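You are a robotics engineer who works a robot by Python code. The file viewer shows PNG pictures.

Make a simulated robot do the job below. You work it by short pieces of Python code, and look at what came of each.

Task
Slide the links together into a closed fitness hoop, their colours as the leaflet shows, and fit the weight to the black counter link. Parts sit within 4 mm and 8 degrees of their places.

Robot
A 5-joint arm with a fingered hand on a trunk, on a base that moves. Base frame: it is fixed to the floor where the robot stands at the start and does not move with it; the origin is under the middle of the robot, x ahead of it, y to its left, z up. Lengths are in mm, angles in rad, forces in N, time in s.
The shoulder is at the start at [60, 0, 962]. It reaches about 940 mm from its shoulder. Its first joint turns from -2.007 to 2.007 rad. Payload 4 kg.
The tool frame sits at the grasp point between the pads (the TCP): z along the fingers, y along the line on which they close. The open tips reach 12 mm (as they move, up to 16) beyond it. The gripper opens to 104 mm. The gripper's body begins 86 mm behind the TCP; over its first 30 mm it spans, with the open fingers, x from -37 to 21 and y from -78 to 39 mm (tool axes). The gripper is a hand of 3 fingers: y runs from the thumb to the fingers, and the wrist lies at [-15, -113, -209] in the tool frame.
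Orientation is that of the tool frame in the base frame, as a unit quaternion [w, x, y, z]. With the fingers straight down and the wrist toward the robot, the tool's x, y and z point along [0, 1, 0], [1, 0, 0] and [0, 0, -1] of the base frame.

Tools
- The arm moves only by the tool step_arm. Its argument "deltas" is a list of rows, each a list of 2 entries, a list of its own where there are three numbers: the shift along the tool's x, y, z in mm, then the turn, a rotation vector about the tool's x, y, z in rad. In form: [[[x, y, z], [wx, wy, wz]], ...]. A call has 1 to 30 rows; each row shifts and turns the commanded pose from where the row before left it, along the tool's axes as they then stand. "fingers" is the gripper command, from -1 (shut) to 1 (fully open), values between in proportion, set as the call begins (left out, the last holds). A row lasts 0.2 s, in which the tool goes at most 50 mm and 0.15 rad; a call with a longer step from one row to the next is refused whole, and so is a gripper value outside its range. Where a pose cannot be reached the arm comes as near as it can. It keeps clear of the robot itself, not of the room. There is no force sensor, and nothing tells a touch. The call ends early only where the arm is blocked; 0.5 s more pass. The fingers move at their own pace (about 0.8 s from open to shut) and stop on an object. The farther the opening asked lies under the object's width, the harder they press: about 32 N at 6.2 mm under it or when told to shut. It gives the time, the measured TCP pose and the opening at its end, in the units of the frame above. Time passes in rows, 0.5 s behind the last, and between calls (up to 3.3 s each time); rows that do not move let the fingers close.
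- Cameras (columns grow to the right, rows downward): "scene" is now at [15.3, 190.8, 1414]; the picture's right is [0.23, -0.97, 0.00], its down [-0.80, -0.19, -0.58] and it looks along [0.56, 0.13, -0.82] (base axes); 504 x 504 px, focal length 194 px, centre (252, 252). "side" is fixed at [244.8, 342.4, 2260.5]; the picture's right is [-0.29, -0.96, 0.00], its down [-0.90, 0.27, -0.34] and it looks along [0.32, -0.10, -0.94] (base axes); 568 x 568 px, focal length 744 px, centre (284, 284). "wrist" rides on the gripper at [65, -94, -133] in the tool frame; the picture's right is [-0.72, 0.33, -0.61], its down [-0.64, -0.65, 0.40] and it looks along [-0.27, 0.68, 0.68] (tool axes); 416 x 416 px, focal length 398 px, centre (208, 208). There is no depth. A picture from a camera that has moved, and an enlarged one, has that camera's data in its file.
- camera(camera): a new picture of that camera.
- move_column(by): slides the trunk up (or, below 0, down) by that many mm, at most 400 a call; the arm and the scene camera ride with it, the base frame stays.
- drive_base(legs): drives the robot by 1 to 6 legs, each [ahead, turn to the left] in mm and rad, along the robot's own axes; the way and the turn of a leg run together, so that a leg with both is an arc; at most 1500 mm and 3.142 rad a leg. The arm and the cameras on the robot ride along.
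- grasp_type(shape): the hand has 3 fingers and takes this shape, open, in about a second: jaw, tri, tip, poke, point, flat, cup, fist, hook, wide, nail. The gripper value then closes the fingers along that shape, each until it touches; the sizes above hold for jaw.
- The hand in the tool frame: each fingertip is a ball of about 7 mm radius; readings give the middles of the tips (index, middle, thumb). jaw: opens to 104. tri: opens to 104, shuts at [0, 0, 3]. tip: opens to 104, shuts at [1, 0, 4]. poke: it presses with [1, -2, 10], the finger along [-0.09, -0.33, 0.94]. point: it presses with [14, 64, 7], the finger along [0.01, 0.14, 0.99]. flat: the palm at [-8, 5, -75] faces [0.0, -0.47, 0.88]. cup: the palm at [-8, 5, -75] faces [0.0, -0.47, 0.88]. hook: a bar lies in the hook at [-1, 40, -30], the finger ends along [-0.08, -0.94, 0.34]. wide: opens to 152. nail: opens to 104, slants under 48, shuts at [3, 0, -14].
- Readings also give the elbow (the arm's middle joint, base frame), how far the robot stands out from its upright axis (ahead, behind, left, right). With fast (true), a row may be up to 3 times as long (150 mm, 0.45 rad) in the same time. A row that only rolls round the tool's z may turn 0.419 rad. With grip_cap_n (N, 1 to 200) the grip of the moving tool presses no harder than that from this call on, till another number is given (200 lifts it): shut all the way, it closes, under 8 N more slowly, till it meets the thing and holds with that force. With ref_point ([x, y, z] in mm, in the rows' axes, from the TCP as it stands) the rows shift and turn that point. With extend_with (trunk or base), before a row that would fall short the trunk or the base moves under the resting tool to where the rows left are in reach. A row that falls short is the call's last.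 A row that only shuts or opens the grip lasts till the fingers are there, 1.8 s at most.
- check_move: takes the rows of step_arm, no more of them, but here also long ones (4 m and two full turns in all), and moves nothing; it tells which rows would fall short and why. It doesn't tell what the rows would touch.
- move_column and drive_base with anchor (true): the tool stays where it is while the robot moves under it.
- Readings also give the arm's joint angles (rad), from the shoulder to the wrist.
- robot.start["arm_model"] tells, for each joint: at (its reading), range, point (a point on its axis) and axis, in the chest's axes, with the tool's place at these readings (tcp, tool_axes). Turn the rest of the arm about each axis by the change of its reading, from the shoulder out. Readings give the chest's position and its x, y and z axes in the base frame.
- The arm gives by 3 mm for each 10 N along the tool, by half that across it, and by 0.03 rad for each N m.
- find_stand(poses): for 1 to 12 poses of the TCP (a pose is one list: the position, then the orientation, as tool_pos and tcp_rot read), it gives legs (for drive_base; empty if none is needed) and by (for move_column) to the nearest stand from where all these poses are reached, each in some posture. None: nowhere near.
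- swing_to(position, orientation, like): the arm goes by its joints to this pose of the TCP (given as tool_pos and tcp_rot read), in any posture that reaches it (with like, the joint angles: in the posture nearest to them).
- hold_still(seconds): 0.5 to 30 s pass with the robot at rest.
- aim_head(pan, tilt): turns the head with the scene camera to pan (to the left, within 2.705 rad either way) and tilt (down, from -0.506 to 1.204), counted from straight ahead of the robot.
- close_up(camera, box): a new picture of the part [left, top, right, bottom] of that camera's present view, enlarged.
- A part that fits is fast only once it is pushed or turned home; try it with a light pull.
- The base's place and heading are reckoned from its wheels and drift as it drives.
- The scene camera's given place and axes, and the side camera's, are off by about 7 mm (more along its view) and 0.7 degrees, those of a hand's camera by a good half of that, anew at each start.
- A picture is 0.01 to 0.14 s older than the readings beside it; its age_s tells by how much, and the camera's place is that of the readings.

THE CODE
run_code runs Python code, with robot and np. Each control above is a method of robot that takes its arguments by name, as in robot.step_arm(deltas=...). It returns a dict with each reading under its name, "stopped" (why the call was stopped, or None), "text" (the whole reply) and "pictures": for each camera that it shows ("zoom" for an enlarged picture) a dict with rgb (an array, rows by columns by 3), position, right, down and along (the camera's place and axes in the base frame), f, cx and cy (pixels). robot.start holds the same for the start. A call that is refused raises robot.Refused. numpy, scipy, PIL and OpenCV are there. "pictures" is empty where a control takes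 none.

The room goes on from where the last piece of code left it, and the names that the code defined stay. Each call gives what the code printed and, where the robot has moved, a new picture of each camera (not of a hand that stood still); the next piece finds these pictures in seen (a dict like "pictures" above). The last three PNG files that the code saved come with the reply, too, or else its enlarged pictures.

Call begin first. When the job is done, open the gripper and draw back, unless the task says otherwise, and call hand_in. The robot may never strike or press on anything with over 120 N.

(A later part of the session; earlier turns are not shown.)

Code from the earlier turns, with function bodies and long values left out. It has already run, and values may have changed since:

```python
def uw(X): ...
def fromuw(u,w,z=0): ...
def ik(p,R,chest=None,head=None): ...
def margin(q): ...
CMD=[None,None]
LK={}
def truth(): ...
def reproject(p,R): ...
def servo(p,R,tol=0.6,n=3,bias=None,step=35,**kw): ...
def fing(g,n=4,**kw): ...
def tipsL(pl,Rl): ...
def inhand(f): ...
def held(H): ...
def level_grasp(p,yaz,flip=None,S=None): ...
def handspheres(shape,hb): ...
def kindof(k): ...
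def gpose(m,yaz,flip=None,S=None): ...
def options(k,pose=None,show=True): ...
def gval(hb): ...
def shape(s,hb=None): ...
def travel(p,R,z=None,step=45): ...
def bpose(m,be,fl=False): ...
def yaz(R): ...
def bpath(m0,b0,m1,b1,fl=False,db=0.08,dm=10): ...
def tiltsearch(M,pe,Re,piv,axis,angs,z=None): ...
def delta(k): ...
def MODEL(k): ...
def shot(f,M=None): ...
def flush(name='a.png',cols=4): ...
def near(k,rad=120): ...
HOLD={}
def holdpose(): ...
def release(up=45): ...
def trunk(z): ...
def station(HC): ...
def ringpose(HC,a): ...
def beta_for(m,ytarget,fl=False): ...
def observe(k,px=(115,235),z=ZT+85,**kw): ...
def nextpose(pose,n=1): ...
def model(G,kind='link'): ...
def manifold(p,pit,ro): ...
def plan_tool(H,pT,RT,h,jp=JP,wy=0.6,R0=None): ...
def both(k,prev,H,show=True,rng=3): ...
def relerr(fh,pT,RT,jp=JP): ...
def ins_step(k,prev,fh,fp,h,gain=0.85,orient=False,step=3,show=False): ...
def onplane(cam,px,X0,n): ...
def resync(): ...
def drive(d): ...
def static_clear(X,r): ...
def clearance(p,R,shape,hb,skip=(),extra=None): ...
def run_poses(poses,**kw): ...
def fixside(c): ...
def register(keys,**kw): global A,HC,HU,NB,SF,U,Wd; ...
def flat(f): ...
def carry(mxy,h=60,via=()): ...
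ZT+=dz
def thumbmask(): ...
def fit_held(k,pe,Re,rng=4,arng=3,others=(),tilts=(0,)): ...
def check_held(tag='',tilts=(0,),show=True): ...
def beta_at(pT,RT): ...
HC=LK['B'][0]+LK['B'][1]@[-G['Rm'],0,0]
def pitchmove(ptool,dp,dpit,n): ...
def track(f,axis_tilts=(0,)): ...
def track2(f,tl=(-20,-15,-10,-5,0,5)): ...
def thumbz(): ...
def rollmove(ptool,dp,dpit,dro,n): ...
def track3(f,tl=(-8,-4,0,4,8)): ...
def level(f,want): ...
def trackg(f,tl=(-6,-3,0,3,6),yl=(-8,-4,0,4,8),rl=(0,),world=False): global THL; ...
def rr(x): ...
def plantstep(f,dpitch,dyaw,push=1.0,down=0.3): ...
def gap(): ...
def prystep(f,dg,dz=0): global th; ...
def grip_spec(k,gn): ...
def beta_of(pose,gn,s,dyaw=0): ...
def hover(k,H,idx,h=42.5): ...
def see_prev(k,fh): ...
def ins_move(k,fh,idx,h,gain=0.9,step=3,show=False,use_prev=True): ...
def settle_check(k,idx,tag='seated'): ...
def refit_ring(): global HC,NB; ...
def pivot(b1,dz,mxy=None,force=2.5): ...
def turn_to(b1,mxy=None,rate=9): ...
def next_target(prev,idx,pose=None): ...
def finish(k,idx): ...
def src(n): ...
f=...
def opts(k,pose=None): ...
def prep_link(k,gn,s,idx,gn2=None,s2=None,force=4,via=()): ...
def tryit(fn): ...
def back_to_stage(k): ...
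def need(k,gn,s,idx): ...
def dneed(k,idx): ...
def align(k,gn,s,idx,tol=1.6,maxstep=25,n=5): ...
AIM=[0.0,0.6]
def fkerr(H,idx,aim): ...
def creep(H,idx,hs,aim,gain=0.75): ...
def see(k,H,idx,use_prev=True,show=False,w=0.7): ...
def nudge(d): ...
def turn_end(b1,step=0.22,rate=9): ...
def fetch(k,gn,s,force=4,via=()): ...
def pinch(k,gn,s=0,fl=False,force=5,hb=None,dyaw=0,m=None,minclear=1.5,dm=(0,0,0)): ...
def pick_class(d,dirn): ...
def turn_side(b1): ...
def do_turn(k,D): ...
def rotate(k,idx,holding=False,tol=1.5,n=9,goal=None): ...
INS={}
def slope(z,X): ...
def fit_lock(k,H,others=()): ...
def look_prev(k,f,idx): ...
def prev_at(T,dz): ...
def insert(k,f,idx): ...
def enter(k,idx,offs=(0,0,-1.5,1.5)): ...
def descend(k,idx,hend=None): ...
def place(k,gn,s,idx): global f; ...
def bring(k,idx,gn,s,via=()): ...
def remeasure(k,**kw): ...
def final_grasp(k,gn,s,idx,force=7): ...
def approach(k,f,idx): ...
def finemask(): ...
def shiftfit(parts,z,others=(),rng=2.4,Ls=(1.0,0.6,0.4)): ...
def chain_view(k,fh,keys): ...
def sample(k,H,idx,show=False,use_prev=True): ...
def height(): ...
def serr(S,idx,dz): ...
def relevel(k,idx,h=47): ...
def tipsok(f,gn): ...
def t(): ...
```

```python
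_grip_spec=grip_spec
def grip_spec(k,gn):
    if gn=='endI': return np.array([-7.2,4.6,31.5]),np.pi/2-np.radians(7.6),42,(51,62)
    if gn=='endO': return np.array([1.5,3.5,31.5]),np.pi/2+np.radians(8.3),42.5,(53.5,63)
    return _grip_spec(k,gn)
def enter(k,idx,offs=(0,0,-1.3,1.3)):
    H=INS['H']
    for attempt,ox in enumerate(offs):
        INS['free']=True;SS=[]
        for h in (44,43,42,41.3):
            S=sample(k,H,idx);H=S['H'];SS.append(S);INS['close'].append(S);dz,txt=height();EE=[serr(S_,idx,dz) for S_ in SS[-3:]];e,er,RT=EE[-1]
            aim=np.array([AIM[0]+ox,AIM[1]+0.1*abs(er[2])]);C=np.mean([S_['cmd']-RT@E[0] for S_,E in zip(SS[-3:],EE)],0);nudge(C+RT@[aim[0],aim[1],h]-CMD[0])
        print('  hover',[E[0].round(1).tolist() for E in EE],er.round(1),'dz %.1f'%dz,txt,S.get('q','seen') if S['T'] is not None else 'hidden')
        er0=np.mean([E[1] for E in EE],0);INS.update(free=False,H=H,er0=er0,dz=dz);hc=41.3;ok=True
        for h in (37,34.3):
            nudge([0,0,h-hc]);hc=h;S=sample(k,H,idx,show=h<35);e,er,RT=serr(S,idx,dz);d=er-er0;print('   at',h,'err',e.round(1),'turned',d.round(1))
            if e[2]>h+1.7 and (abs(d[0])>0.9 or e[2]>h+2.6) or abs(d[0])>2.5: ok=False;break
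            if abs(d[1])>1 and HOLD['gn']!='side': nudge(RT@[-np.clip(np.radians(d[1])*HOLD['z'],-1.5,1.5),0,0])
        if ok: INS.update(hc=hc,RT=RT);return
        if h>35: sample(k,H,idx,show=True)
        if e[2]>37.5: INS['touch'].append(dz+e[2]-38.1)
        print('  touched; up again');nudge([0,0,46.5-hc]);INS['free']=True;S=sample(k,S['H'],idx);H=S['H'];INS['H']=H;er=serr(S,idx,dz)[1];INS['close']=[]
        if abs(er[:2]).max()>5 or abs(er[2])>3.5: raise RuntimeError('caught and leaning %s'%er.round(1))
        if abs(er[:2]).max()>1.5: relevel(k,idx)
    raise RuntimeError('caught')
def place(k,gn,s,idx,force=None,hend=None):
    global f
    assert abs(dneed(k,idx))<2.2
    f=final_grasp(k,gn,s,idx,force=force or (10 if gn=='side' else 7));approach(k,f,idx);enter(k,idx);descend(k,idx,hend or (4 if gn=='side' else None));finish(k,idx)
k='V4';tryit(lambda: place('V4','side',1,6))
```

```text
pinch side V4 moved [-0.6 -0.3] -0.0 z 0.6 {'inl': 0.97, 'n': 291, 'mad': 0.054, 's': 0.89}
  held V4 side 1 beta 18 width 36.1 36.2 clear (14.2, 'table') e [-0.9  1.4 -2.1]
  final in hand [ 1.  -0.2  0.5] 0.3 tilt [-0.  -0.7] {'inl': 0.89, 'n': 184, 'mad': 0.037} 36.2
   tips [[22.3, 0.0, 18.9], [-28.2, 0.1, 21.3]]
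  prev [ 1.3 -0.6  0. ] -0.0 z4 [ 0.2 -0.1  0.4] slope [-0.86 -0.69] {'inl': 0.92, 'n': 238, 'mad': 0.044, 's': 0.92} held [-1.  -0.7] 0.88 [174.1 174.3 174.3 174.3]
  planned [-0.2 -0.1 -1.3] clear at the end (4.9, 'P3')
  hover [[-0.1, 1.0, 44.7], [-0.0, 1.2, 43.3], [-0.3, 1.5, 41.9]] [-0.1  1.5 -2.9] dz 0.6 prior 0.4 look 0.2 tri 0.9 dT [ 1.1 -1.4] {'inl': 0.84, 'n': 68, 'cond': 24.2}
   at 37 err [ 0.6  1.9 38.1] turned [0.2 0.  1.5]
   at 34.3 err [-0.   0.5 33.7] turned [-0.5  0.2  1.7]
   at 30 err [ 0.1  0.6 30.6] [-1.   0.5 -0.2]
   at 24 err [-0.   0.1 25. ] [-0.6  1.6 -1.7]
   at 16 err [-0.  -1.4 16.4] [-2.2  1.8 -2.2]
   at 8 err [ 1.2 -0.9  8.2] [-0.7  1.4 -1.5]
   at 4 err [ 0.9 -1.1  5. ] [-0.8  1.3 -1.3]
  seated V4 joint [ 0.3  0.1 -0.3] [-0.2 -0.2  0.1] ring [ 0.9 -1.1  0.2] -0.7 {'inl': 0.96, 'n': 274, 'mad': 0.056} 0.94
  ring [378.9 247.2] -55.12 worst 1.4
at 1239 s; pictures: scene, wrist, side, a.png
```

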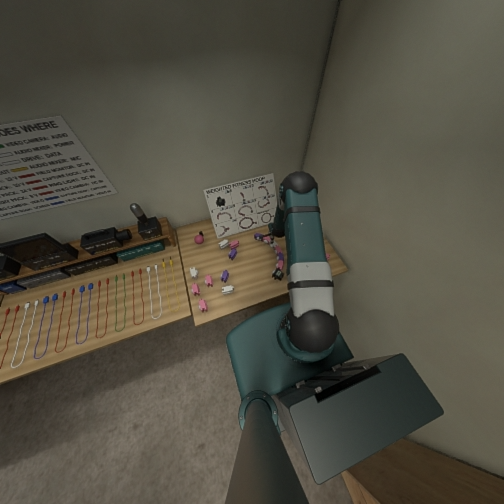

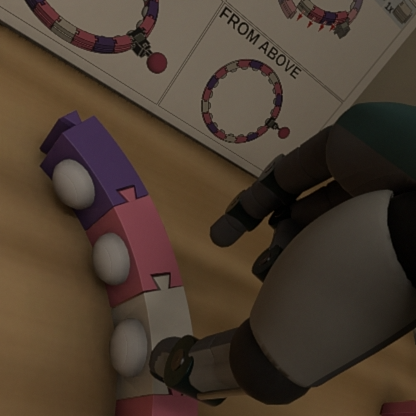

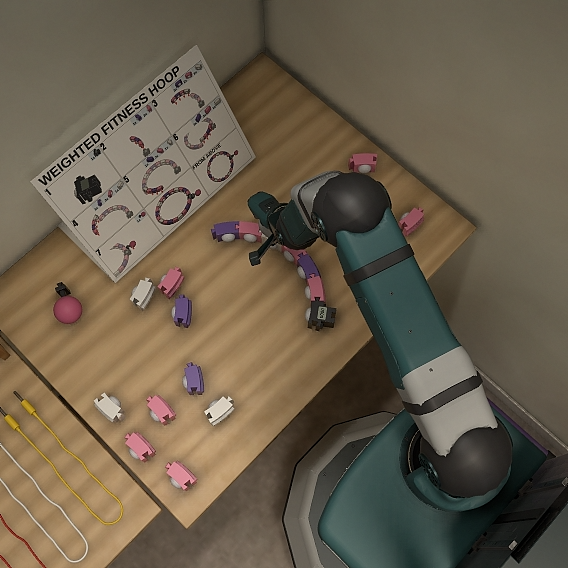

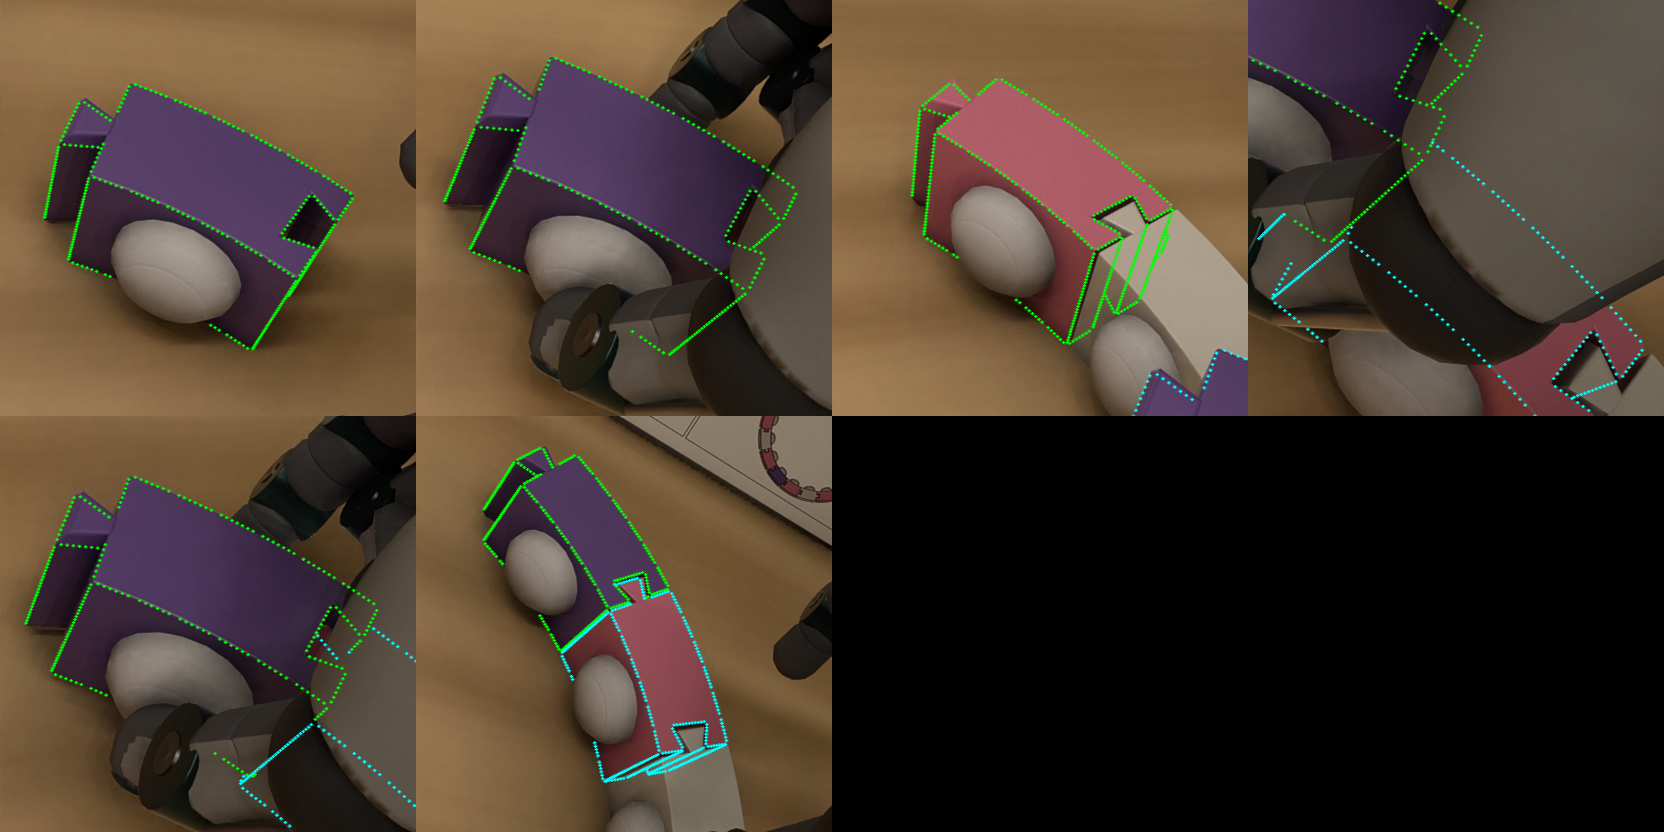

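```python
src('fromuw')
def park(k,gn,s,u,w):
    HOLD['F']=None;pinch(k,gn,s,force=5);check_held('picked',show=False);X=fromuw(u,w)
    p,R=bpose(np.r_[X[:2],ZT+HOLD['z']],HOLD['be']);c=clearance(p,R,'tip',HOLD['hb'],skip=(k,));assert c[0]>8 and margin(ik(p,R))>0.2,(c,ik(p,R))
    carry(X);check_held('carried',show=False);release();remeasure(k,need=0.55);print(k,uw(LK[k][0]).round(),round(delta(k)))
def t():
    park('V1','side',0,650,295);park('P1','side',0,630,388)
tryit(t)
```

```text
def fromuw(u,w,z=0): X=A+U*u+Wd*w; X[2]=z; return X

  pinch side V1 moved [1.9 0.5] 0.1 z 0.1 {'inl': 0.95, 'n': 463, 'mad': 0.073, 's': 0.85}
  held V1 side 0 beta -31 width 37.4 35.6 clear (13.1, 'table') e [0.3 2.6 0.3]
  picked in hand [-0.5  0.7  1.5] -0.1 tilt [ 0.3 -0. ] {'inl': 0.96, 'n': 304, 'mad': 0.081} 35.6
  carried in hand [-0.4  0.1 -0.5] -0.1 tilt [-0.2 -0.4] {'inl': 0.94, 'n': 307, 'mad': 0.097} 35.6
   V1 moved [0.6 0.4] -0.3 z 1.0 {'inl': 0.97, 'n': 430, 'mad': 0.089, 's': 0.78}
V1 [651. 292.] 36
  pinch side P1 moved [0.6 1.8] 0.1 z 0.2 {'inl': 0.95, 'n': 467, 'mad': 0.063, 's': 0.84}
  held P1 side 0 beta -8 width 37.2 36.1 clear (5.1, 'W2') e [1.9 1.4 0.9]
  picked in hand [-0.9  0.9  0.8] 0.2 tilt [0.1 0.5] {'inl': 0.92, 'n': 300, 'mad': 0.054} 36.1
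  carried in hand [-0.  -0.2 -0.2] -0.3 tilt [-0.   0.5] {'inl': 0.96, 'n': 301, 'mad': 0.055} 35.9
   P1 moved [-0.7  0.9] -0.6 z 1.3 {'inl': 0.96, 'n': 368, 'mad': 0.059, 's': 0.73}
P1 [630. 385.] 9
at 1279 s; pictures: scene, wrist, side, a.png
```

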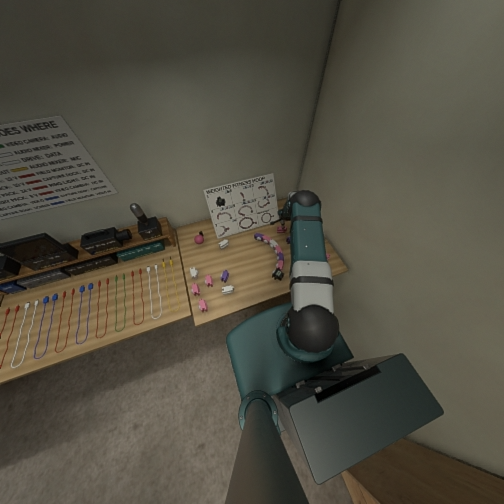

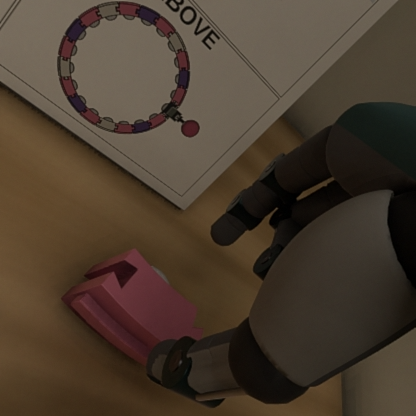

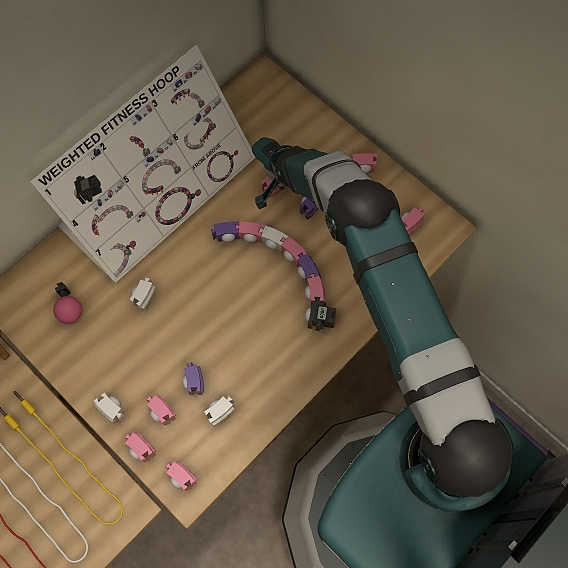

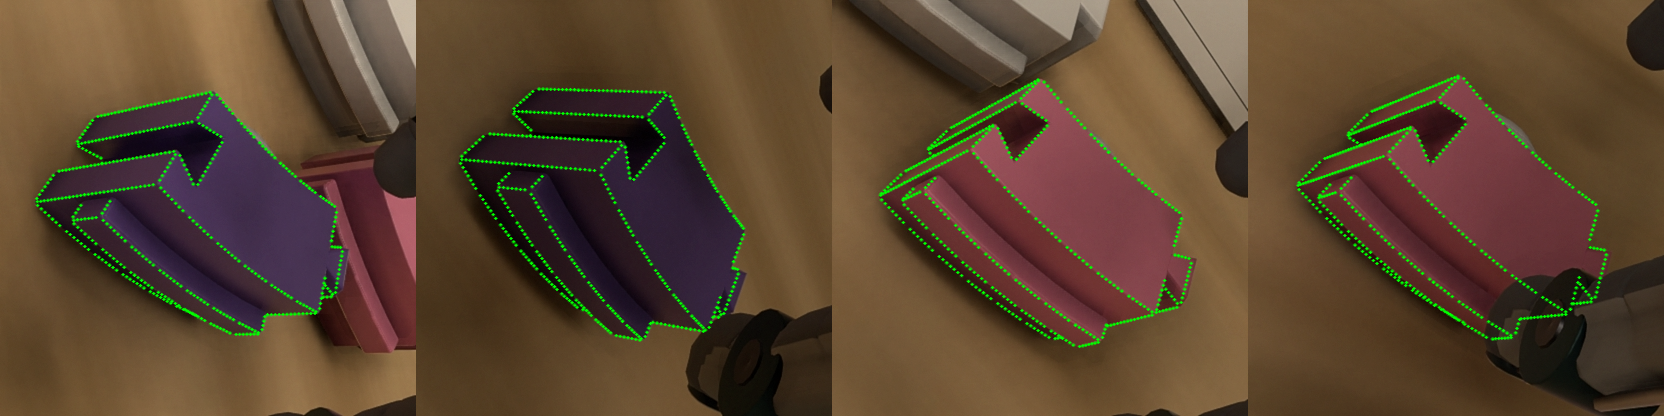

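```python
k='P8';print(opts(k));tryit(lambda: bring('P8',7,'endO',0))
```

```text
[('endO', 0, 15, 0.66, (23.5, 'table')), ('endI', 0, 32, 0.64, (23.6, 'table'))]
  pinch endO P8 moved [2.8 0.5] 0.0 z 0.6 {'inl': 0.88, 'n': 368, 'mad': 0.078, 's': 0.89}
  held P8 endO 0 beta 15 width 58.6 60.6 clear (23.5, 'table') e [0.1 0.2 0. ]
  picked in hand [ 0.6  0.8 -0.3] 1.1 tilt [-0.3  0.1] {'inl': 0.91, 'n': 242, 'mad': 0.068} 60.6
     tips [[-3.7, 38.7, 30.7], [6.6, -33.6, 32.5]]
  carried in hand [-0.2 -0.   0.7] 0.1 tilt [-0.3  0.3] {'inl': 0.94, 'n': 243, 'mad': 0.09} 60.7
 rotate P8 delta 60.0 to go 108.2
   turn endO 0 beta 15 -> -49
  turn in hand [ 0.9 -0.2  0.3] -0.5 tilt [-0.1 -0.1] {'inl': 0.96, 'n': 229, 'mad': 0.051} 60.1
     beta 4 tips [[-4.4, 39.1, 28.1], [4.4, -33.5, 29.4]]
  turn in hand [1.1 0.  0. ] 0.3 tilt [-0.1 -0.3] {'inl': 0.9, 'n': 256, 'mad': 0.081} 60.2
     beta -6 tips [[-5.2, 39.1, 25.1], [3.9, -33.5, 26.2]]
  turn in hand [ 0.7  0.3 -0.7] 1.5 tilt [-0.5  0.4] {'inl': 0.9, 'n': 290, 'mad': 0.077} 60.1
     beta -17 tips [[-5.0, 38.8, 22.3], [3.6, -33.8, 23.8]]
  turn in hand [ 0.6 -0.   0.3] -0.8 tilt [-0.2 -0.3] {'inl': 0.92, 'n': 256, 'mad': 0.059} 59.1
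     beta -28 tips [[-5.7, 38.8, 19.2], [1.4, -33.3, 19.5]]
  released P8 moved [0.4 0.2] -0.0 z 0.8 {'inl': 0.85, 'n': 391, 'mad': 0.108, 's': 0.84}
 rotate P8 delta 117.3 to go 50.9
  pinch endI P8 moved [-1.1 -0. ] -0.0 z 0.4 {'inl': 0.94, 'n': 387, 'mad': 0.092, 's': 0.8}
  held P8 endI 0 beta -15 width 55.8 56.1 clear (24.3, 'table') e [-0.6  0.3  0.3]
   in hand [ 1.4 -0.2  0. ] -0.8 tilt [-0.9  0.3] {'inl': 0.83, 'n': 197, 'mad': 0.046} 56.1
   turn endI 0 beta -15 -> -47
  turn in hand [ 0.1 -0.   0.6] -0.7 tilt [-0.5 -0.2] {'inl': 0.88, 'n': 229, 'mad': 0.074} 55.7
     beta -25 tips [[-3.9, 39.2, 29.3], [-12.0, -30.7, 29.2]]
  turn in hand [ 0.6 -0.1 -0.1] -2.0 tilt [-0.5 -0.3] {'inl': 0.9, 'n': 233, 'mad': 0.052} 55.5
     beta -36 tips [[-5.8, 39.1, 26.9], [-11.6, -30.9, 27.3]]
  turn in hand [1.2 0.  0.2] -2.0 tilt [-0.4 -0.5] {'inl': 0.94, 'n': 228, 'mad': 0.04} 53.3
     beta -47 tips [[-7.3, 38.6, 24.4], [-11.4, -30.7, 24.5]]
  released P8 moved [0.9 0.5] 0.3 z 1.3 {'inl': 0.89, 'n': 396, 'mad': 0.084, 's': 0.85}
 rotate P8 delta 141.1 to go 27.1
  pinch side P8 moved [-0.8  0.1] -0.0 z 1.0 {'inl': 0.94, 'n': 368, 'mad': 0.056, 's': 0.91}
  held P8 side 1 beta 32 width 38.9 37.6 clear (14.4, 'table') e [-1.1 -0.3 -1.2]
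   in hand [ 0.4 -1.6 -0.4] -0.7 tilt [-0.3  0.1] {'inl': 0.93, 'n': 188, 'mad': 0.054} 37.6
   turn side 1 beta 32 -> 7
  turn in hand [-0.1 -0.1  0.3] -2.5 tilt [-0.2  0.1] {'inl': 0.93, 'n': 218, 'mad': 0.066} 37.5
     beta 7 tips [[24.0, 3.4, 18.1], [-29.3, -0.5, 18.9]]
  released P8 moved [-0.2 -0.2] 0.5 z 0.8 {'inl': 0.94, 'n': 233, 'mad': 0.057, 's': 0.61}
 rotate P8 delta 166.1 to go 2.1
  pinch side P8 moved [0.5 1. ] 0.1 z 1.0 {'inl': 0.93, 'n': 271, 'mad': 0.065, 's': 0.9}
  held P8 side 1 beta 9 width 38.3 35.4 clear (13.8, 'table') e [ 1.2  0.8 -0.8]
   in hand [ 1.7 -0.4  0.4] 0.4 tilt [-0.1 -0.4] {'inl': 0.93, 'n': 222, 'mad': 0.075} 35.4
   turn side 1 beta 9 -> 7
  turn in hand [ 0.  -0.1 -0.3] -0.3 tilt [-0.3 -0.2] {'inl': 0.89, 'n': 222, 'mad': 0.091} 35.4
     beta 7 tips [[22.6, 0.4, 20.2], [-30.2, -0.1, 21.4]]
  released P8 moved [-0.3  0.9] -0.3 z 0.8 {'inl': 0.92, 'n': 238, 'mad': 0.062, 's': 0.6}
 rotate P8 delta 167.7 to go 0.6
at 1348 s; pictures: scene, wrist, side, a.png
```

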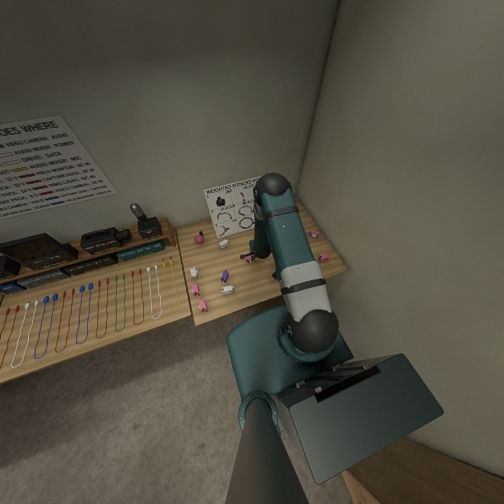

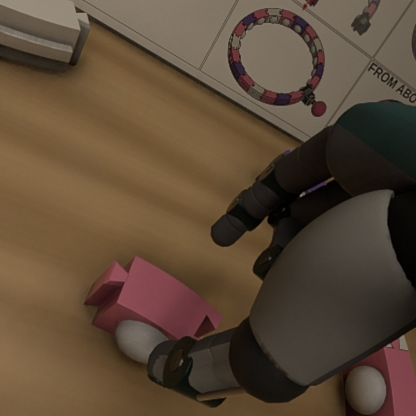

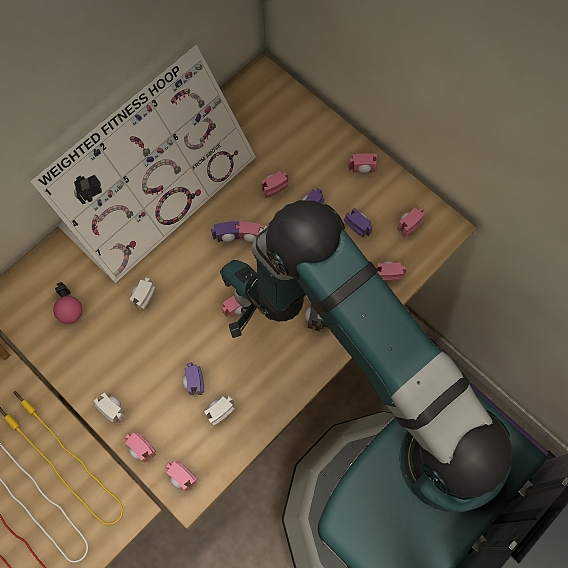

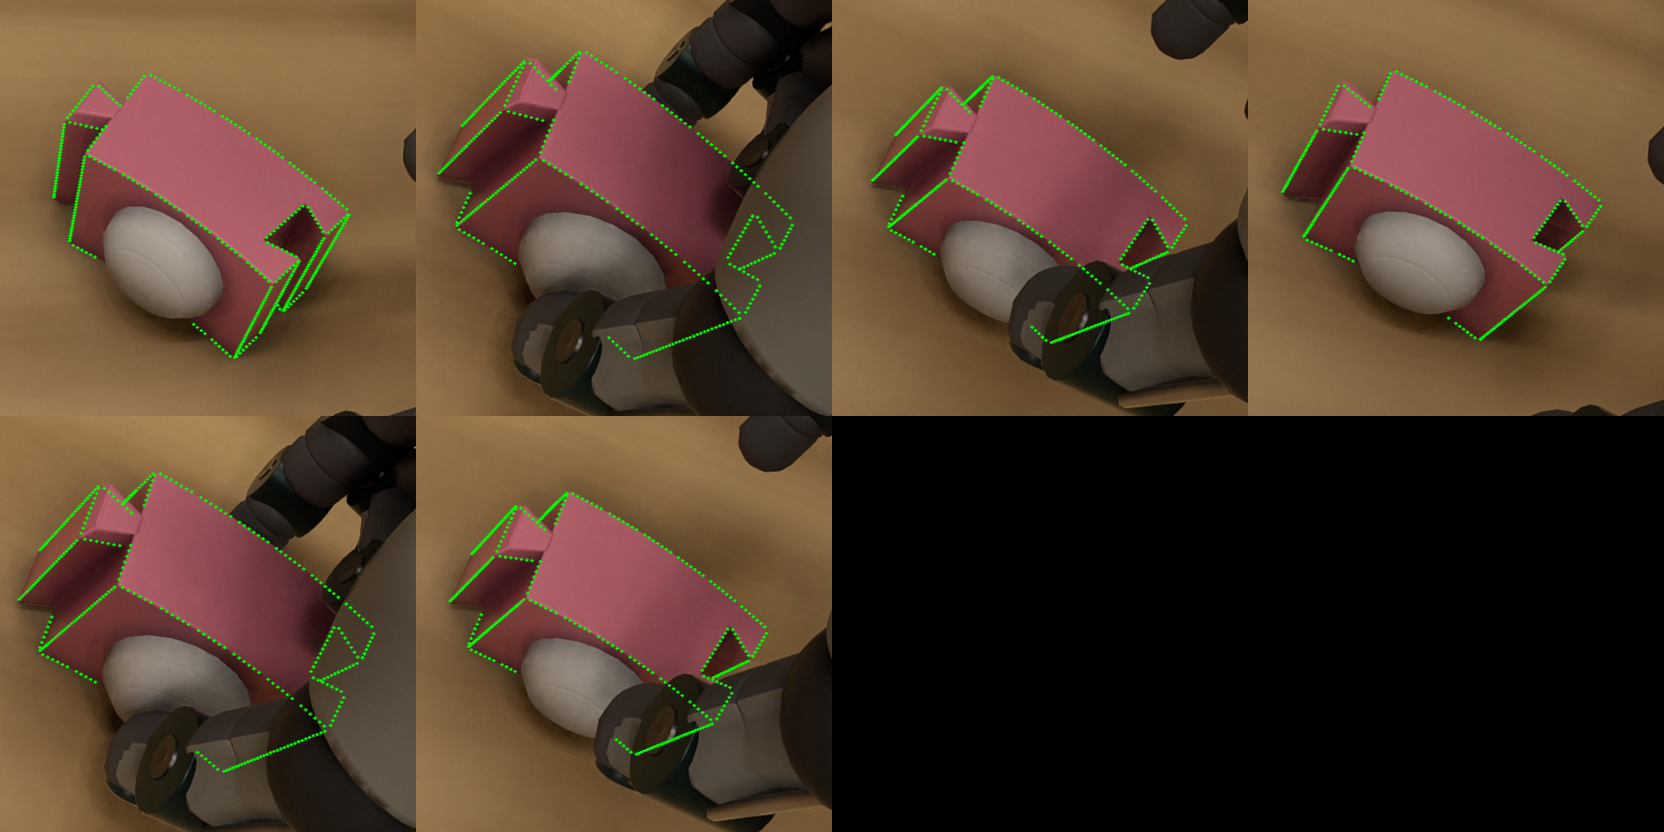

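```python
k='P8';tryit(lambda: place('P8','side',1,7))
```

```text
pinch side P8 moved [-0.1  0.4] 0.1 z 0.9 {'inl': 0.93, 'n': 271, 'mad': 0.058, 's': 0.9}
  held P8 side 1 beta 7 width 37.1 34.0 clear (13.8, 'table') e [ 1.9  1.1 -0.3]
  final in hand [ 0.7 -1.2  0. ] -0.1 tilt [-0.7  0.6] {'inl': 0.94, 'n': 223, 'mad': 0.066} 34.0
   tips [[22.7, -0.9, 20.4], [-28.9, -0.4, 20.4]]
  prev [1.  0.2 0. ] 0.1 z4 [0.1 0.7 0.7] slope [-0.86 -0.45] {'inl': 0.96, 'n': 270, 'mad': 0.05, 's': 0.93} held [-1.6  0.1] 0.95 [173.8 173.7 173.7 173.8]
  planned [-0.2 -0.  -1.3] clear at the end (8.7, 'V4')
  hover [[-0.1, 0.9, 44.8], [0.0, 0.7, 43.2], [-0.3, 0.1, 41.8]] [-0.1 -0.3 -1.6] dz 1.3 prior 0.7 look 0.5 tri 2.2 dT [ 0.5 -2.3] {'inl': 0.77, 'n': 44, 'cond': 12.2}
   at 37 err [ 0.1  1.1 38. ] turned [ 0.2 -0.2 -0.8]
   at 34.3 err [ 0.2  0.8 35.5] turned [-2.7 -0.  -0.2]
  touched; up again
  hover [[1.7, -0.2, 43.6], [-0.7, 1.8, 43.6], [-0.3, 0.7, 41.0]] [-0.1  0.  -0.7] dz 0.8 prior 0.7 look 0.5 tri 1.0 dT [-0.6 -0.8] {'inl': 0.77, 'n': 44, 'cond': 13.7}
   at 37 err [-0.1  0.4 37.8] turned [ 0.  -0.1 -0.4]
   at 34.3 err [-0.8 -0.4 34.8] turned [-1.9 -0.1 -1.2]
   at 30 err [-0.6  0.4 29.9] [-0.9 -0.2 -1.9]
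   at 24 err [ 0.1  0.5 24.9] [-0.  -0.3 -2. ]
   at 16 err [-0.6  0.4 15.7] [-0.1 -0.3 -1.9]
   at 8 err [0.4 0.1 8.9] [-0.6 -0.2 -1. ]
   at 4 err [0.5 0.1 4.4] [-1.   0.  -0.9]
  seated P8 joint [ 0.3  0.5 -0.4] [-0.2 -0.1 -0.9] ring [ 1.2 -0.5 -0.2] -2.1 {'inl': 0.96, 'n': 266, 'mad': 0.086} 0.75
  ring [379.  247.5] -55.26 worst 1.5
at 1380 s; pictures: scene, wrist, side, a.png
```

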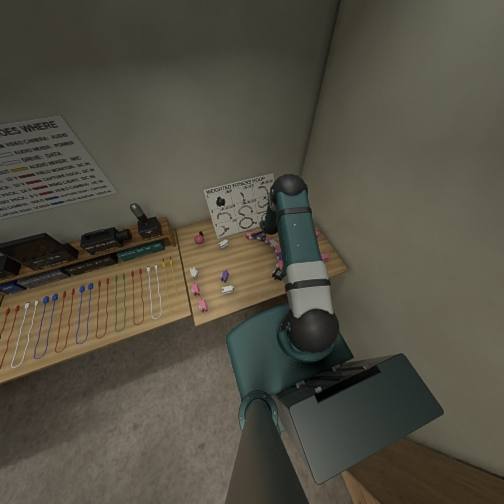

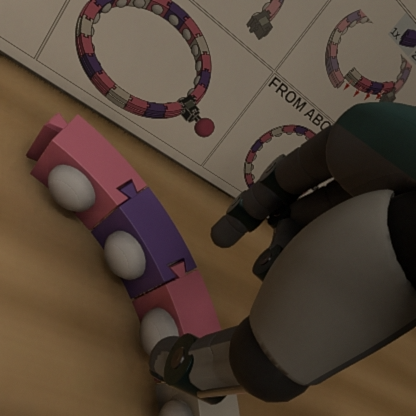

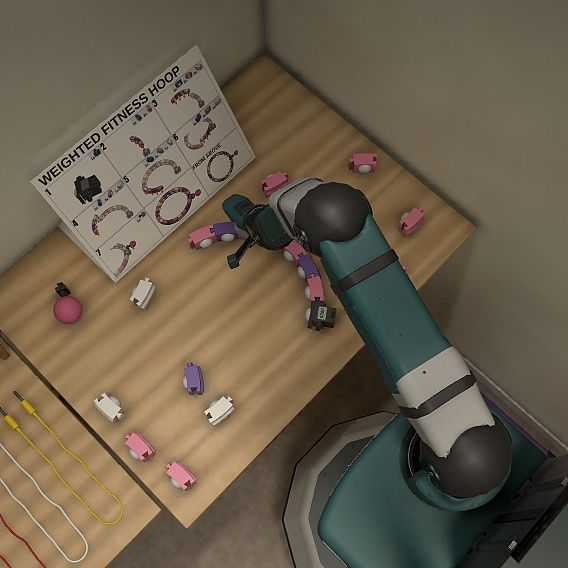

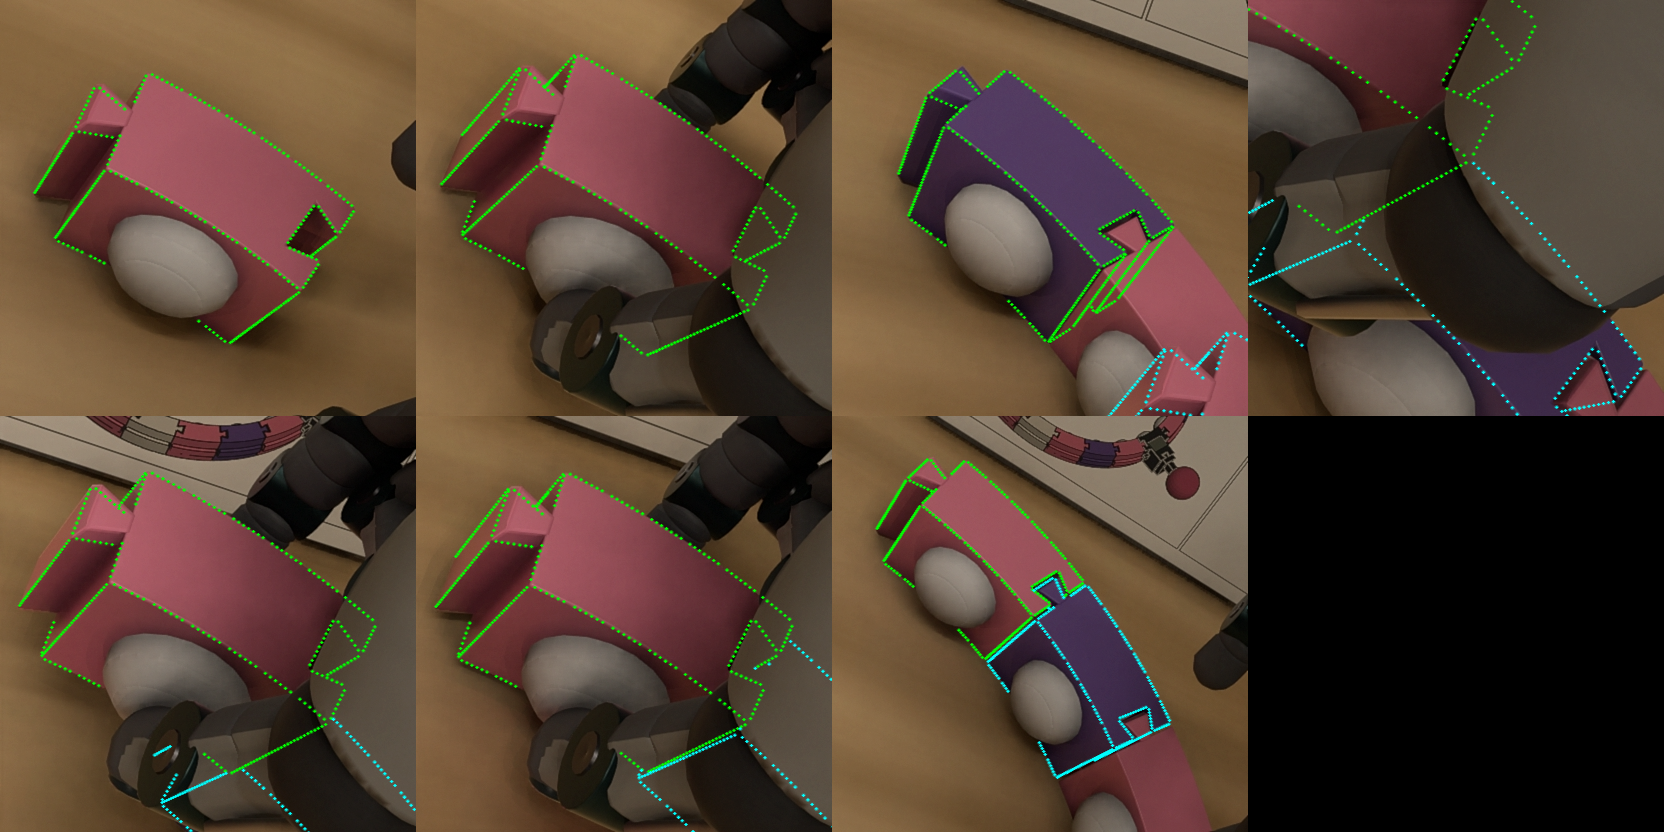

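```python
def enter(k,idx,offs=(0,0,-1.3,1.3)):
    H=INS['H']
    for attempt,ox in enumerate(offs):
        INS['free']=True;SS=[]
        for h in (44,43,42,41.3):
            S=sample(k,H,idx);H=S['H'];SS.append(S);INS['close'].append(S);dz,txt=height();EE=[serr(S_,idx,dz) for S_ in SS[-3:]];e,er,RT=EE[-1]
            aim=np.array([AIM[0]+ox,AIM[1]+0.1*abs(er[2])]);C=np.mean([S_['cmd']-RT@E[0] for S_,E in zip(SS[-3:],EE)],0);nudge(C+RT@[aim[0],aim[1],h]-CMD[0])
        print('  hover',[E[0].round(1).tolist() for E in EE],er.round(1),'dz %.1f'%dz,txt,S.get('q','seen') if S['T'] is not None else 'hidden')
        er0=np.mean([E[1] for E in EE],0);INS.update(free=False,H=H,er0=er0,dz=dz);hc=41.3;ok=True
        for h in (37,34.3,32):
            nudge([0,0,h-hc]);hc=h;S=sample(k,H,idx,show=h==32);e,er,RT=serr(S,idx,dz);d=er-er0;print('   at',h,'err',e.round(1),'turned',d.round(1))
            if e[2]>h+1.7 and (abs(d[0])>0.9 or e[2]>h+2.6) and (e[2]>36 or h==32) or abs(d[0])>(2.5 if e[2]>36.5 else 4): ok=False;break
            if abs(d[1])>1 and HOLD['gn']!='side': nudge(RT@[-np.clip(np.radians(d[1])*HOLD['z'],-1.5,1.5),0,0])
        if ok: INS.update(hc=hc,RT=RT);return
        if h>32: sample(k,H,idx,show=True)
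        if e[2]>37.5: INS['touch'].append(dz+e[2]-38.1)
        print('  touched; up again');nudge([0,0,46.5-hc]);INS['free']=True;S=sample(k,S['H'],idx);H=S['H'];INS['H']=H;er=serr(S,idx,dz)[1];INS['close']=[]
        if abs(er[:2]).max()>5 or abs(er[2])>3.5: raise RuntimeError('caught and leaning %s'%er.round(1))
        if abs(er[:2]).max()>1.5: relevel(k,idx)
    raise RuntimeError('caught')
def descend(k,idx,hend=None):
    hend=hend or 38-(HOLD['z']-7.5)+1.5;hc=INS['hc'];H=INS['H'];RT=INS['RT']
    for i,h in enumerate([x for x in (26,18,10) if x>hend+3]+[hend]):
        nudge(np.r_[(RT@[0,-0.3,0])[:2]*(i==0),h-hc]);hc=h;INS['hc']=hc;S=sample(k,H,idx,use_prev=False,show=h==hend);H=S['H'];INS['H']=H;e,er,_=serr(S,idx,INS['dz']);print('   at',round(h,1),'err',e.round(1),er.round(1))
        if e[2]>h+3 or abs(er[:2]).max()>4.5: raise RuntimeError('stuck on the way')
k='W2';print(opts(k),dneed(k,8));tryit(lambda: bring('W2',8,'side',0))
```

```text
[('side', 0, -8, 1.22, (13.0, 'table'))] -170.69394765395404
  pinch side W2 moved [0.3 2.2] 0.1 z 1.7 {'inl': 0.95, 'n': 466, 'mad': 0.069, 's': 0.86}
  held W2 side 0 beta -9 width 36.7 37.3 clear (13.0, 'table') e [-0.4  0.5 -0.5]
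  picked in hand [-0.5 -0.7 -0.7] 0.2 tilt [-0.4 -0.5] {'inl': 0.93, 'n': 301, 'mad': 0.073} 37.3
     tips [[-27.1, 1.4, 21.4], [24.1, 0.6, 22.3]]
  carried in hand [-0.3 -0.1 -0. ] -0.7 tilt [ 0.  -0.4] {'inl': 0.94, 'n': 303, 'mad': 0.067} 37.6
 rotate W2 delta 10.2 to go 171.1
   turn side 0 beta -9 -> -50
  turn in hand [ 0.   0.1 -0.3] -2.2 tilt [-0.2 -0.2] {'inl': 0.94, 'n': 308, 'mad': 0.078} 38.2
     beta -29 tips [[-29.3, -0.3, 19.8], [24.9, 2.1, 19.9]]
  turn in hand [ 0.7 -0.2  0.9] -0.2 tilt [ 0.1 -0. ] {'inl': 0.95, 'n': 272, 'mad': 0.071} 37.3
     beta -50 tips [[-27.4, 0.7, 16.8], [24.2, 2.4, 17.7]]
  released W2 moved [0.5 0.1] -0.1 z 0.4 {'inl': 0.93, 'n': 457, 'mad': 0.072, 's': 0.81}
 rotate W2 delta 45.9 to go 135.3
  pinch endO W2 moved [-0.3  0.5] 0.5 z 0.3 {'inl': 0.96, 'n': 394, 'mad': 0.054, 's': 0.87}
  held W2 endO 0 beta 27 width 59.4 59.7 clear (24.0, 'table') e [ 0.6  1.  -0.4]
   in hand [1.2 1.2 0.4] 0.2 tilt [-0.1 -0.1] {'inl': 0.96, 'n': 260, 'mad': 0.063} 59.7
   turn endO 0 beta 27 -> -49
  turn in hand [ 0.6 -0.7  1.1] 0.4 tilt [-0.5  0. ] {'inl': 0.94, 'n': 243, 'mad': 0.044} 59.4
     beta 16 tips [[-4.9, 39.4, 28.3], [6.0, -33.0, 28.5]]
  turn in hand [ 0.7  0.6 -0.8] -0.0 tilt [-0.1 -0.3] {'inl': 0.96, 'n': 233, 'mad': 0.053} 59.5
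     beta 5 tips [[-5.4, 39.1, 26.4], [5.4, -33.3, 27.5]]
  turn in hand [0.6 0.1 0.2] -0.2 tilt [-0.1 -0.4] {'inl': 0.96, 'n': 257, 'mad': 0.076} 59.4
     beta -6 tips [[-6.0, 39.0, 23.9], [4.8, -33.4, 25.0]]
  turn in hand [ 1.1 -0.1 -0. ] 0.9 tilt [-0.2  0.2] {'inl': 0.84, 'n': 270, 'mad': 0.087} 58.4
     beta -17 tips [[-6.6, 39.2, 20.8], [2.8, -33.4, 22.0]]
  turn in hand [ 0.9  0.3 -0.3] 0.5 tilt [-0.2 -0.3] {'inl': 0.92, 'n': 260, 'mad': 0.064} 57.7
     beta -28 tips [[-6.9, 39.0, 18.3], [2.4, -33.4, 19.4]]
  released W2 moved [ 0.1 -0.5] 0.1 z 1.0 {'inl': 0.87, 'n': 392, 'mad': 0.082, 's': 0.76}
 rotate W2 delta 117.3 to go 63.9
  pinch endI W2 moved [0.5 0.1] -0.0 z 0.8 {'inl': 0.95, 'n': 387, 'mad': 0.07, 's': 0.83}
  held W2 endI 0 beta -15 width 57.0 57.0 clear (24.5, 'table') e [1.2 1.2 0.1]
   in hand [0.3 0.1 0.5] -0.2 tilt [-0.6  0.5] {'inl': 0.95, 'n': 206, 'mad': 0.06} 57.0
   turn endI 0 beta -15 -> -47
  turn in hand [ 0.4  0.1 -0.5] -1.7 tilt [-0.3 -0.2] {'inl': 0.92, 'n': 237, 'mad': 0.064} 56.8
     beta -26 tips [[-4.1, 39.5, 29.1], [-11.5, -31.6, 29.7]]
  turn in hand [0.7 0.2 0.2] -2.0 tilt [-0.2 -0.4] {'inl': 0.95, 'n': 238, 'mad': 0.061} 56.4
     beta -36 tips [[-6.2, 39.2, 26.4], [-10.8, -31.5, 27.2]]
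  turn in hand [ 0.2 -0.8  0.3] -2.5 tilt [-0.3 -0.5] {'inl': 0.95, 'n': 225, 'mad': 0.049} 55.4
     beta -47 tips [[-7.0, 38.3, 22.7], [-10.8, -31.6, 22.5]]
  released W2 moved [ 0.6 -0.7] 0.2 z 1.1 {'inl': 0.89, 'n': 394, 'mad': 0.097, 's': 0.84}
 rotate W2 delta 140.1 to go 41.1
  pinch endI W2 moved [0.2 0.5] 0.1 z 1.2 {'inl': 0.88, 'n': 382, 'mad': 0.068, 's': 0.85}
  held W2 endI 0 beta -38 width 56.9 56.7 clear (24.8, 'table') e [1.7 0.7 0.7]
   in hand [-0.1  0.1  0. ] -0.6 tilt [-0.3 -0.3] {'inl': 0.93, 'n': 261, 'mad': 0.054} 56.7
   turn endI 0 beta -38 -> -48
  turn in hand [ 0.9  0.2 -0.1] -1.0 tilt [-0.5 -0.6] {'inl': 0.94, 'n': 268, 'mad': 0.048} 56.6
     beta -48 tips [[-2.1, 39.1, 30.5], [-9.3, -31.1, 32.0]]
  released W2 moved [ 0.4 -0.2] 0.2 z 1.1 {'inl': 0.91, 'n': 395, 'mad': 0.093, 's': 0.78}
 rotate W2 delta 145.0 to go 36.2
  pinch side W2 moved [-0.4  0. ] 0.2 z 0.7 {'inl': 0.96, 'n': 292, 'mad': 0.046, 's': 0.88}
  held W2 side 1 beta 27 width 39.0 38.3 clear (14.2, 'table') e [0.3 1.2 0.7]
   in hand [ 1.3 -0.8  0.4] 0.1 tilt [-0.3  0.4] {'inl': 0.94, 'n': 191, 'mad': 0.051} 38.3
   turn side 1 beta 27 -> -2
  turn in hand [ 0.5  0.1 -0.1] -0.8 tilt [-0.2  0. ] {'inl': 0.91, 'n': 190, 'mad': 0.07} 38.3
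     beta 12 tips [[22.8, -0.8, 19.3], [-30.7, -2.0, 19.9]]
  turn in hand [-0.1  0.2  0.5] -1.4 tilt [0.1 0. ] {'inl': 0.86, 'n': 219, 'mad': 0.066} 38.3
     beta -2 tips [[22.9, -0.4, 18.2], [-30.6, -2.7, 18.8]]
  released W2 moved [-0.2  0.4] -0.2 z 1.2 {'inl': 0.95, 'n': 264, 'mad': 0.077, 's': 0.7}
 rotate W2 delta 178.5 to go 2.7
  pinch side W2 moved [0.8 0.1] -0.0 z 1.5 {'inl': 0.96, 'n': 324, 'mad': 0.065, 's': 0.84}
  held W2 side 1 beta 0 width 37.8 34.0 clear (14.2, 'table') e [0.2 1.1 1.3]
   in hand [ 1.   0.1 -0.8] -0.1 tilt [-0.2  0.1] {'inl': 0.92, 'n': 220, 'mad': 0.099} 34.0
   turn side 1 beta 0 -> -2
  turn in hand [ 0.3 -0.1  0.2] -0.3 tilt [-0.2  0. ] {'inl': 0.92, 'n': 221, 'mad': 0.099} 33.7
     beta -2 tips [[23.4, -0.4, 20.0], [-29.6, -1.4, 22.6]]
  released W2 moved [-0.5  0.1] 0.4 z 0.8 {'inl': 0.94, 'n': 260, 'mad': 0.08, 's': 0.67}
 rotate W2 delta -178.6 to go -0.1
at 1475 s; pictures: scene, wrist, side, a.png
```

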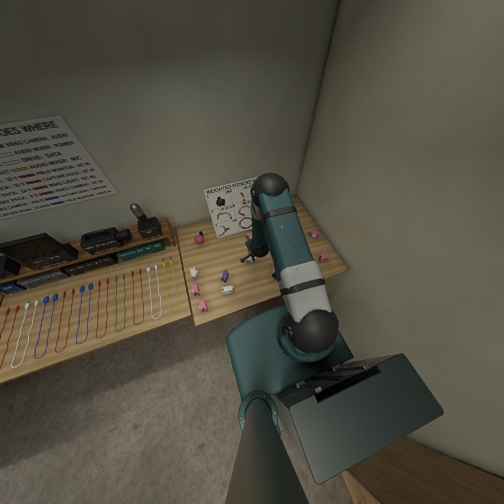

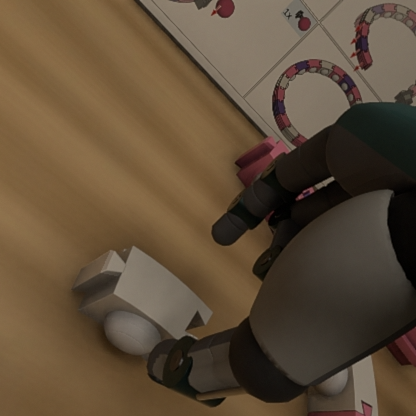

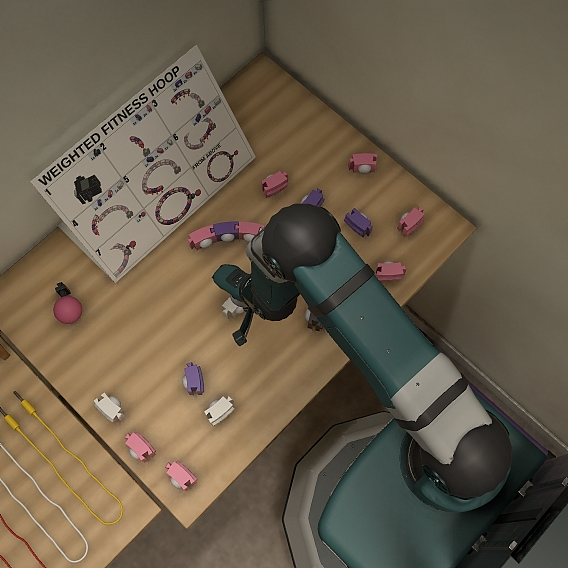

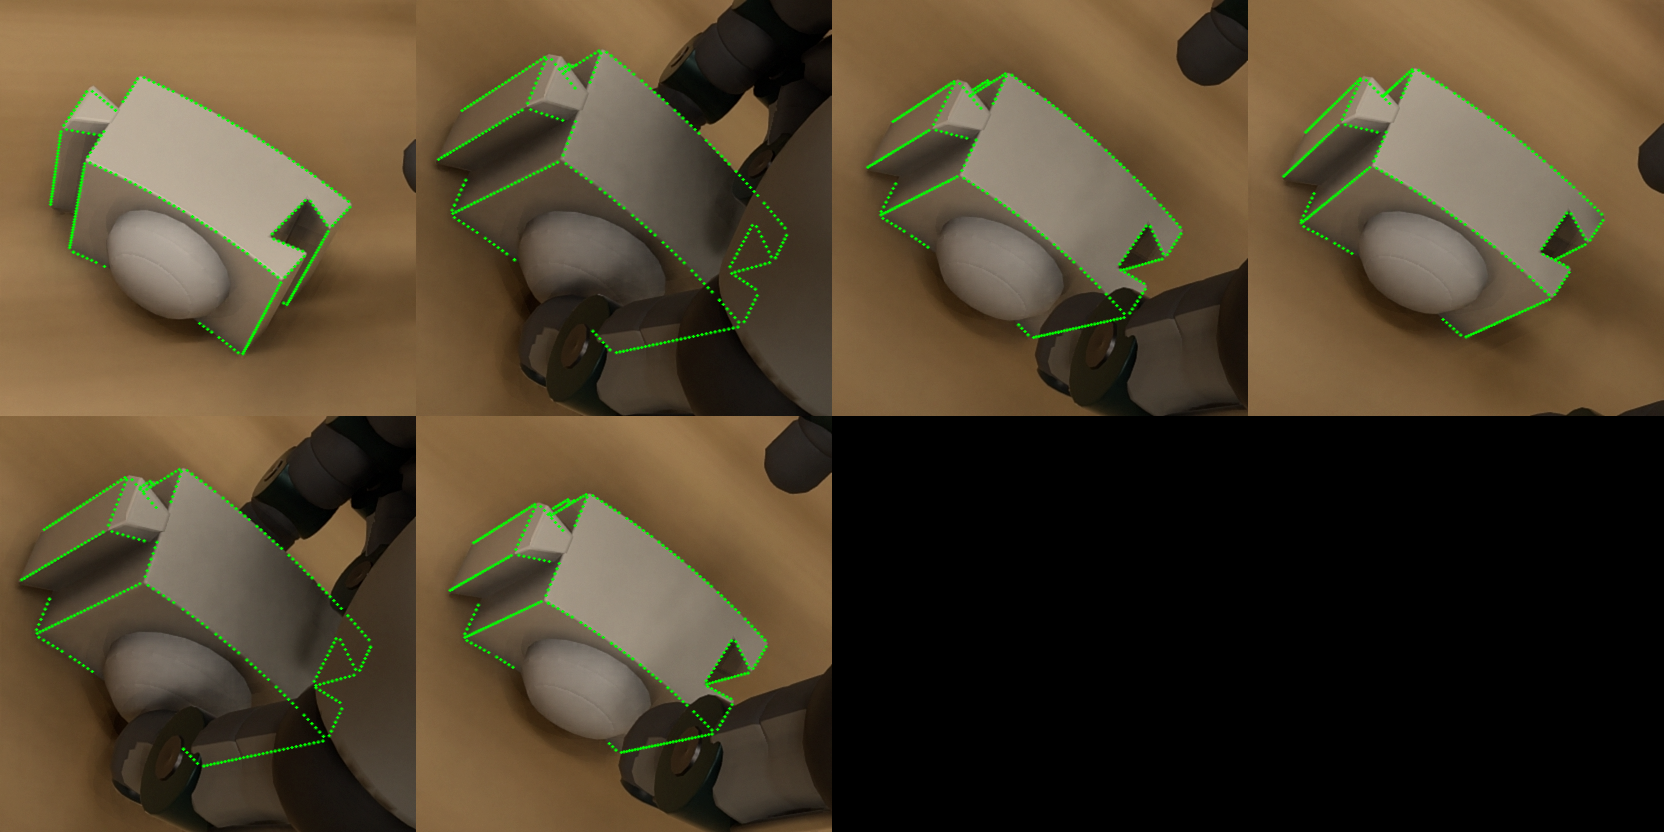

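```python
def final_grasp(k,gn,s,idx,force=7):
    pinch(k,gn,s,force=force,dm=(0,1.2,1 if beta_of(LK[k],gn,s)>0.4 else 0) if gn=='side' else (0,0,0));f=check_held('final');print('   tips',tipsL(*f[:2])[[0,2]].round(1).tolist());return f
k='W2';tryit(lambda: place('W2','side',1,8))
```

```text
pinch side W2 moved [0.1 0.1] -0.1 z 0.9 {'inl': 0.95, 'n': 325, 'mad': 0.07, 's': 0.87}
  held W2 side 1 beta -2 width 36.1 36.8 clear (13.8, 'table') e [1.3 1.3 0.5]
  final in hand [ 1.2 -0.1  0.2] 1.0 tilt [-0.2  0.3] {'inl': 0.86, 'n': 220, 'mad': 0.071} 36.8
   tips [[21.8, 2.3, 19.3], [-28.7, 0.4, 20.1]]
  prev [0.1 0.5 0. ] 0.0 z4 [ 0.  -0.1 -0.1] slope [-0.9 -0.3] {'inl': 0.97, 'n': 268, 'mad': 0.069, 's': 0.93} held [-0.3  0.1] 0.88 [173.8 173.6 173.5 173.6]
  planned [-0.2  0.  -0.9] clear at the end (12.6, 'P8')
  hover [[0.7, -0.1, 44.0], [-0.2, 0.1, 42.7], [0.2, -0.6, 40.5]] [-0.5  0.1 -0.6] dz 0.8 prior 0.8 look -0.1 tri 1.2 dT [ 1.5 -1.5] {'inl': 0.88, 'n': 58, 'cond': 18.7}
   at 37 err [-0.2  0.5 37.4] turned [0.  0.1 0.1]
   at 34.3 err [ 0.1 -0.  34.6] turned [-0.1  0.1  0.4]
   at 32 err [ 0.2  0.5 33.4] turned [-0.4 -0.1  1.6]
   at 26 err [ 3.3 -1.9 27.6] [-1.6 -0.4  0.4]
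   at 18 err [ 2.2 -1.7 19.2] [-1.4 -0.4  0.4]
   at 10 err [ 2.2 -1.6 11.6] [-1.  -0.3 -0.2]
   at 4 err [ 0.8 -1.4  5.7] [-1.1 -0.4 -0.2]
  seated W2 joint [-0.1  0.5  0.4] [ 0.4 -0.2 -0.2] ring [ 2.3 -0.4  1.4] -0.1 {'inl': 0.86, 'n': 237, 'mad': 0.055} 0.9
  ring [379.  248.2] -55.42 worst 1.8
at 1501 s; pictures: scene, wrist, side, a.png
```

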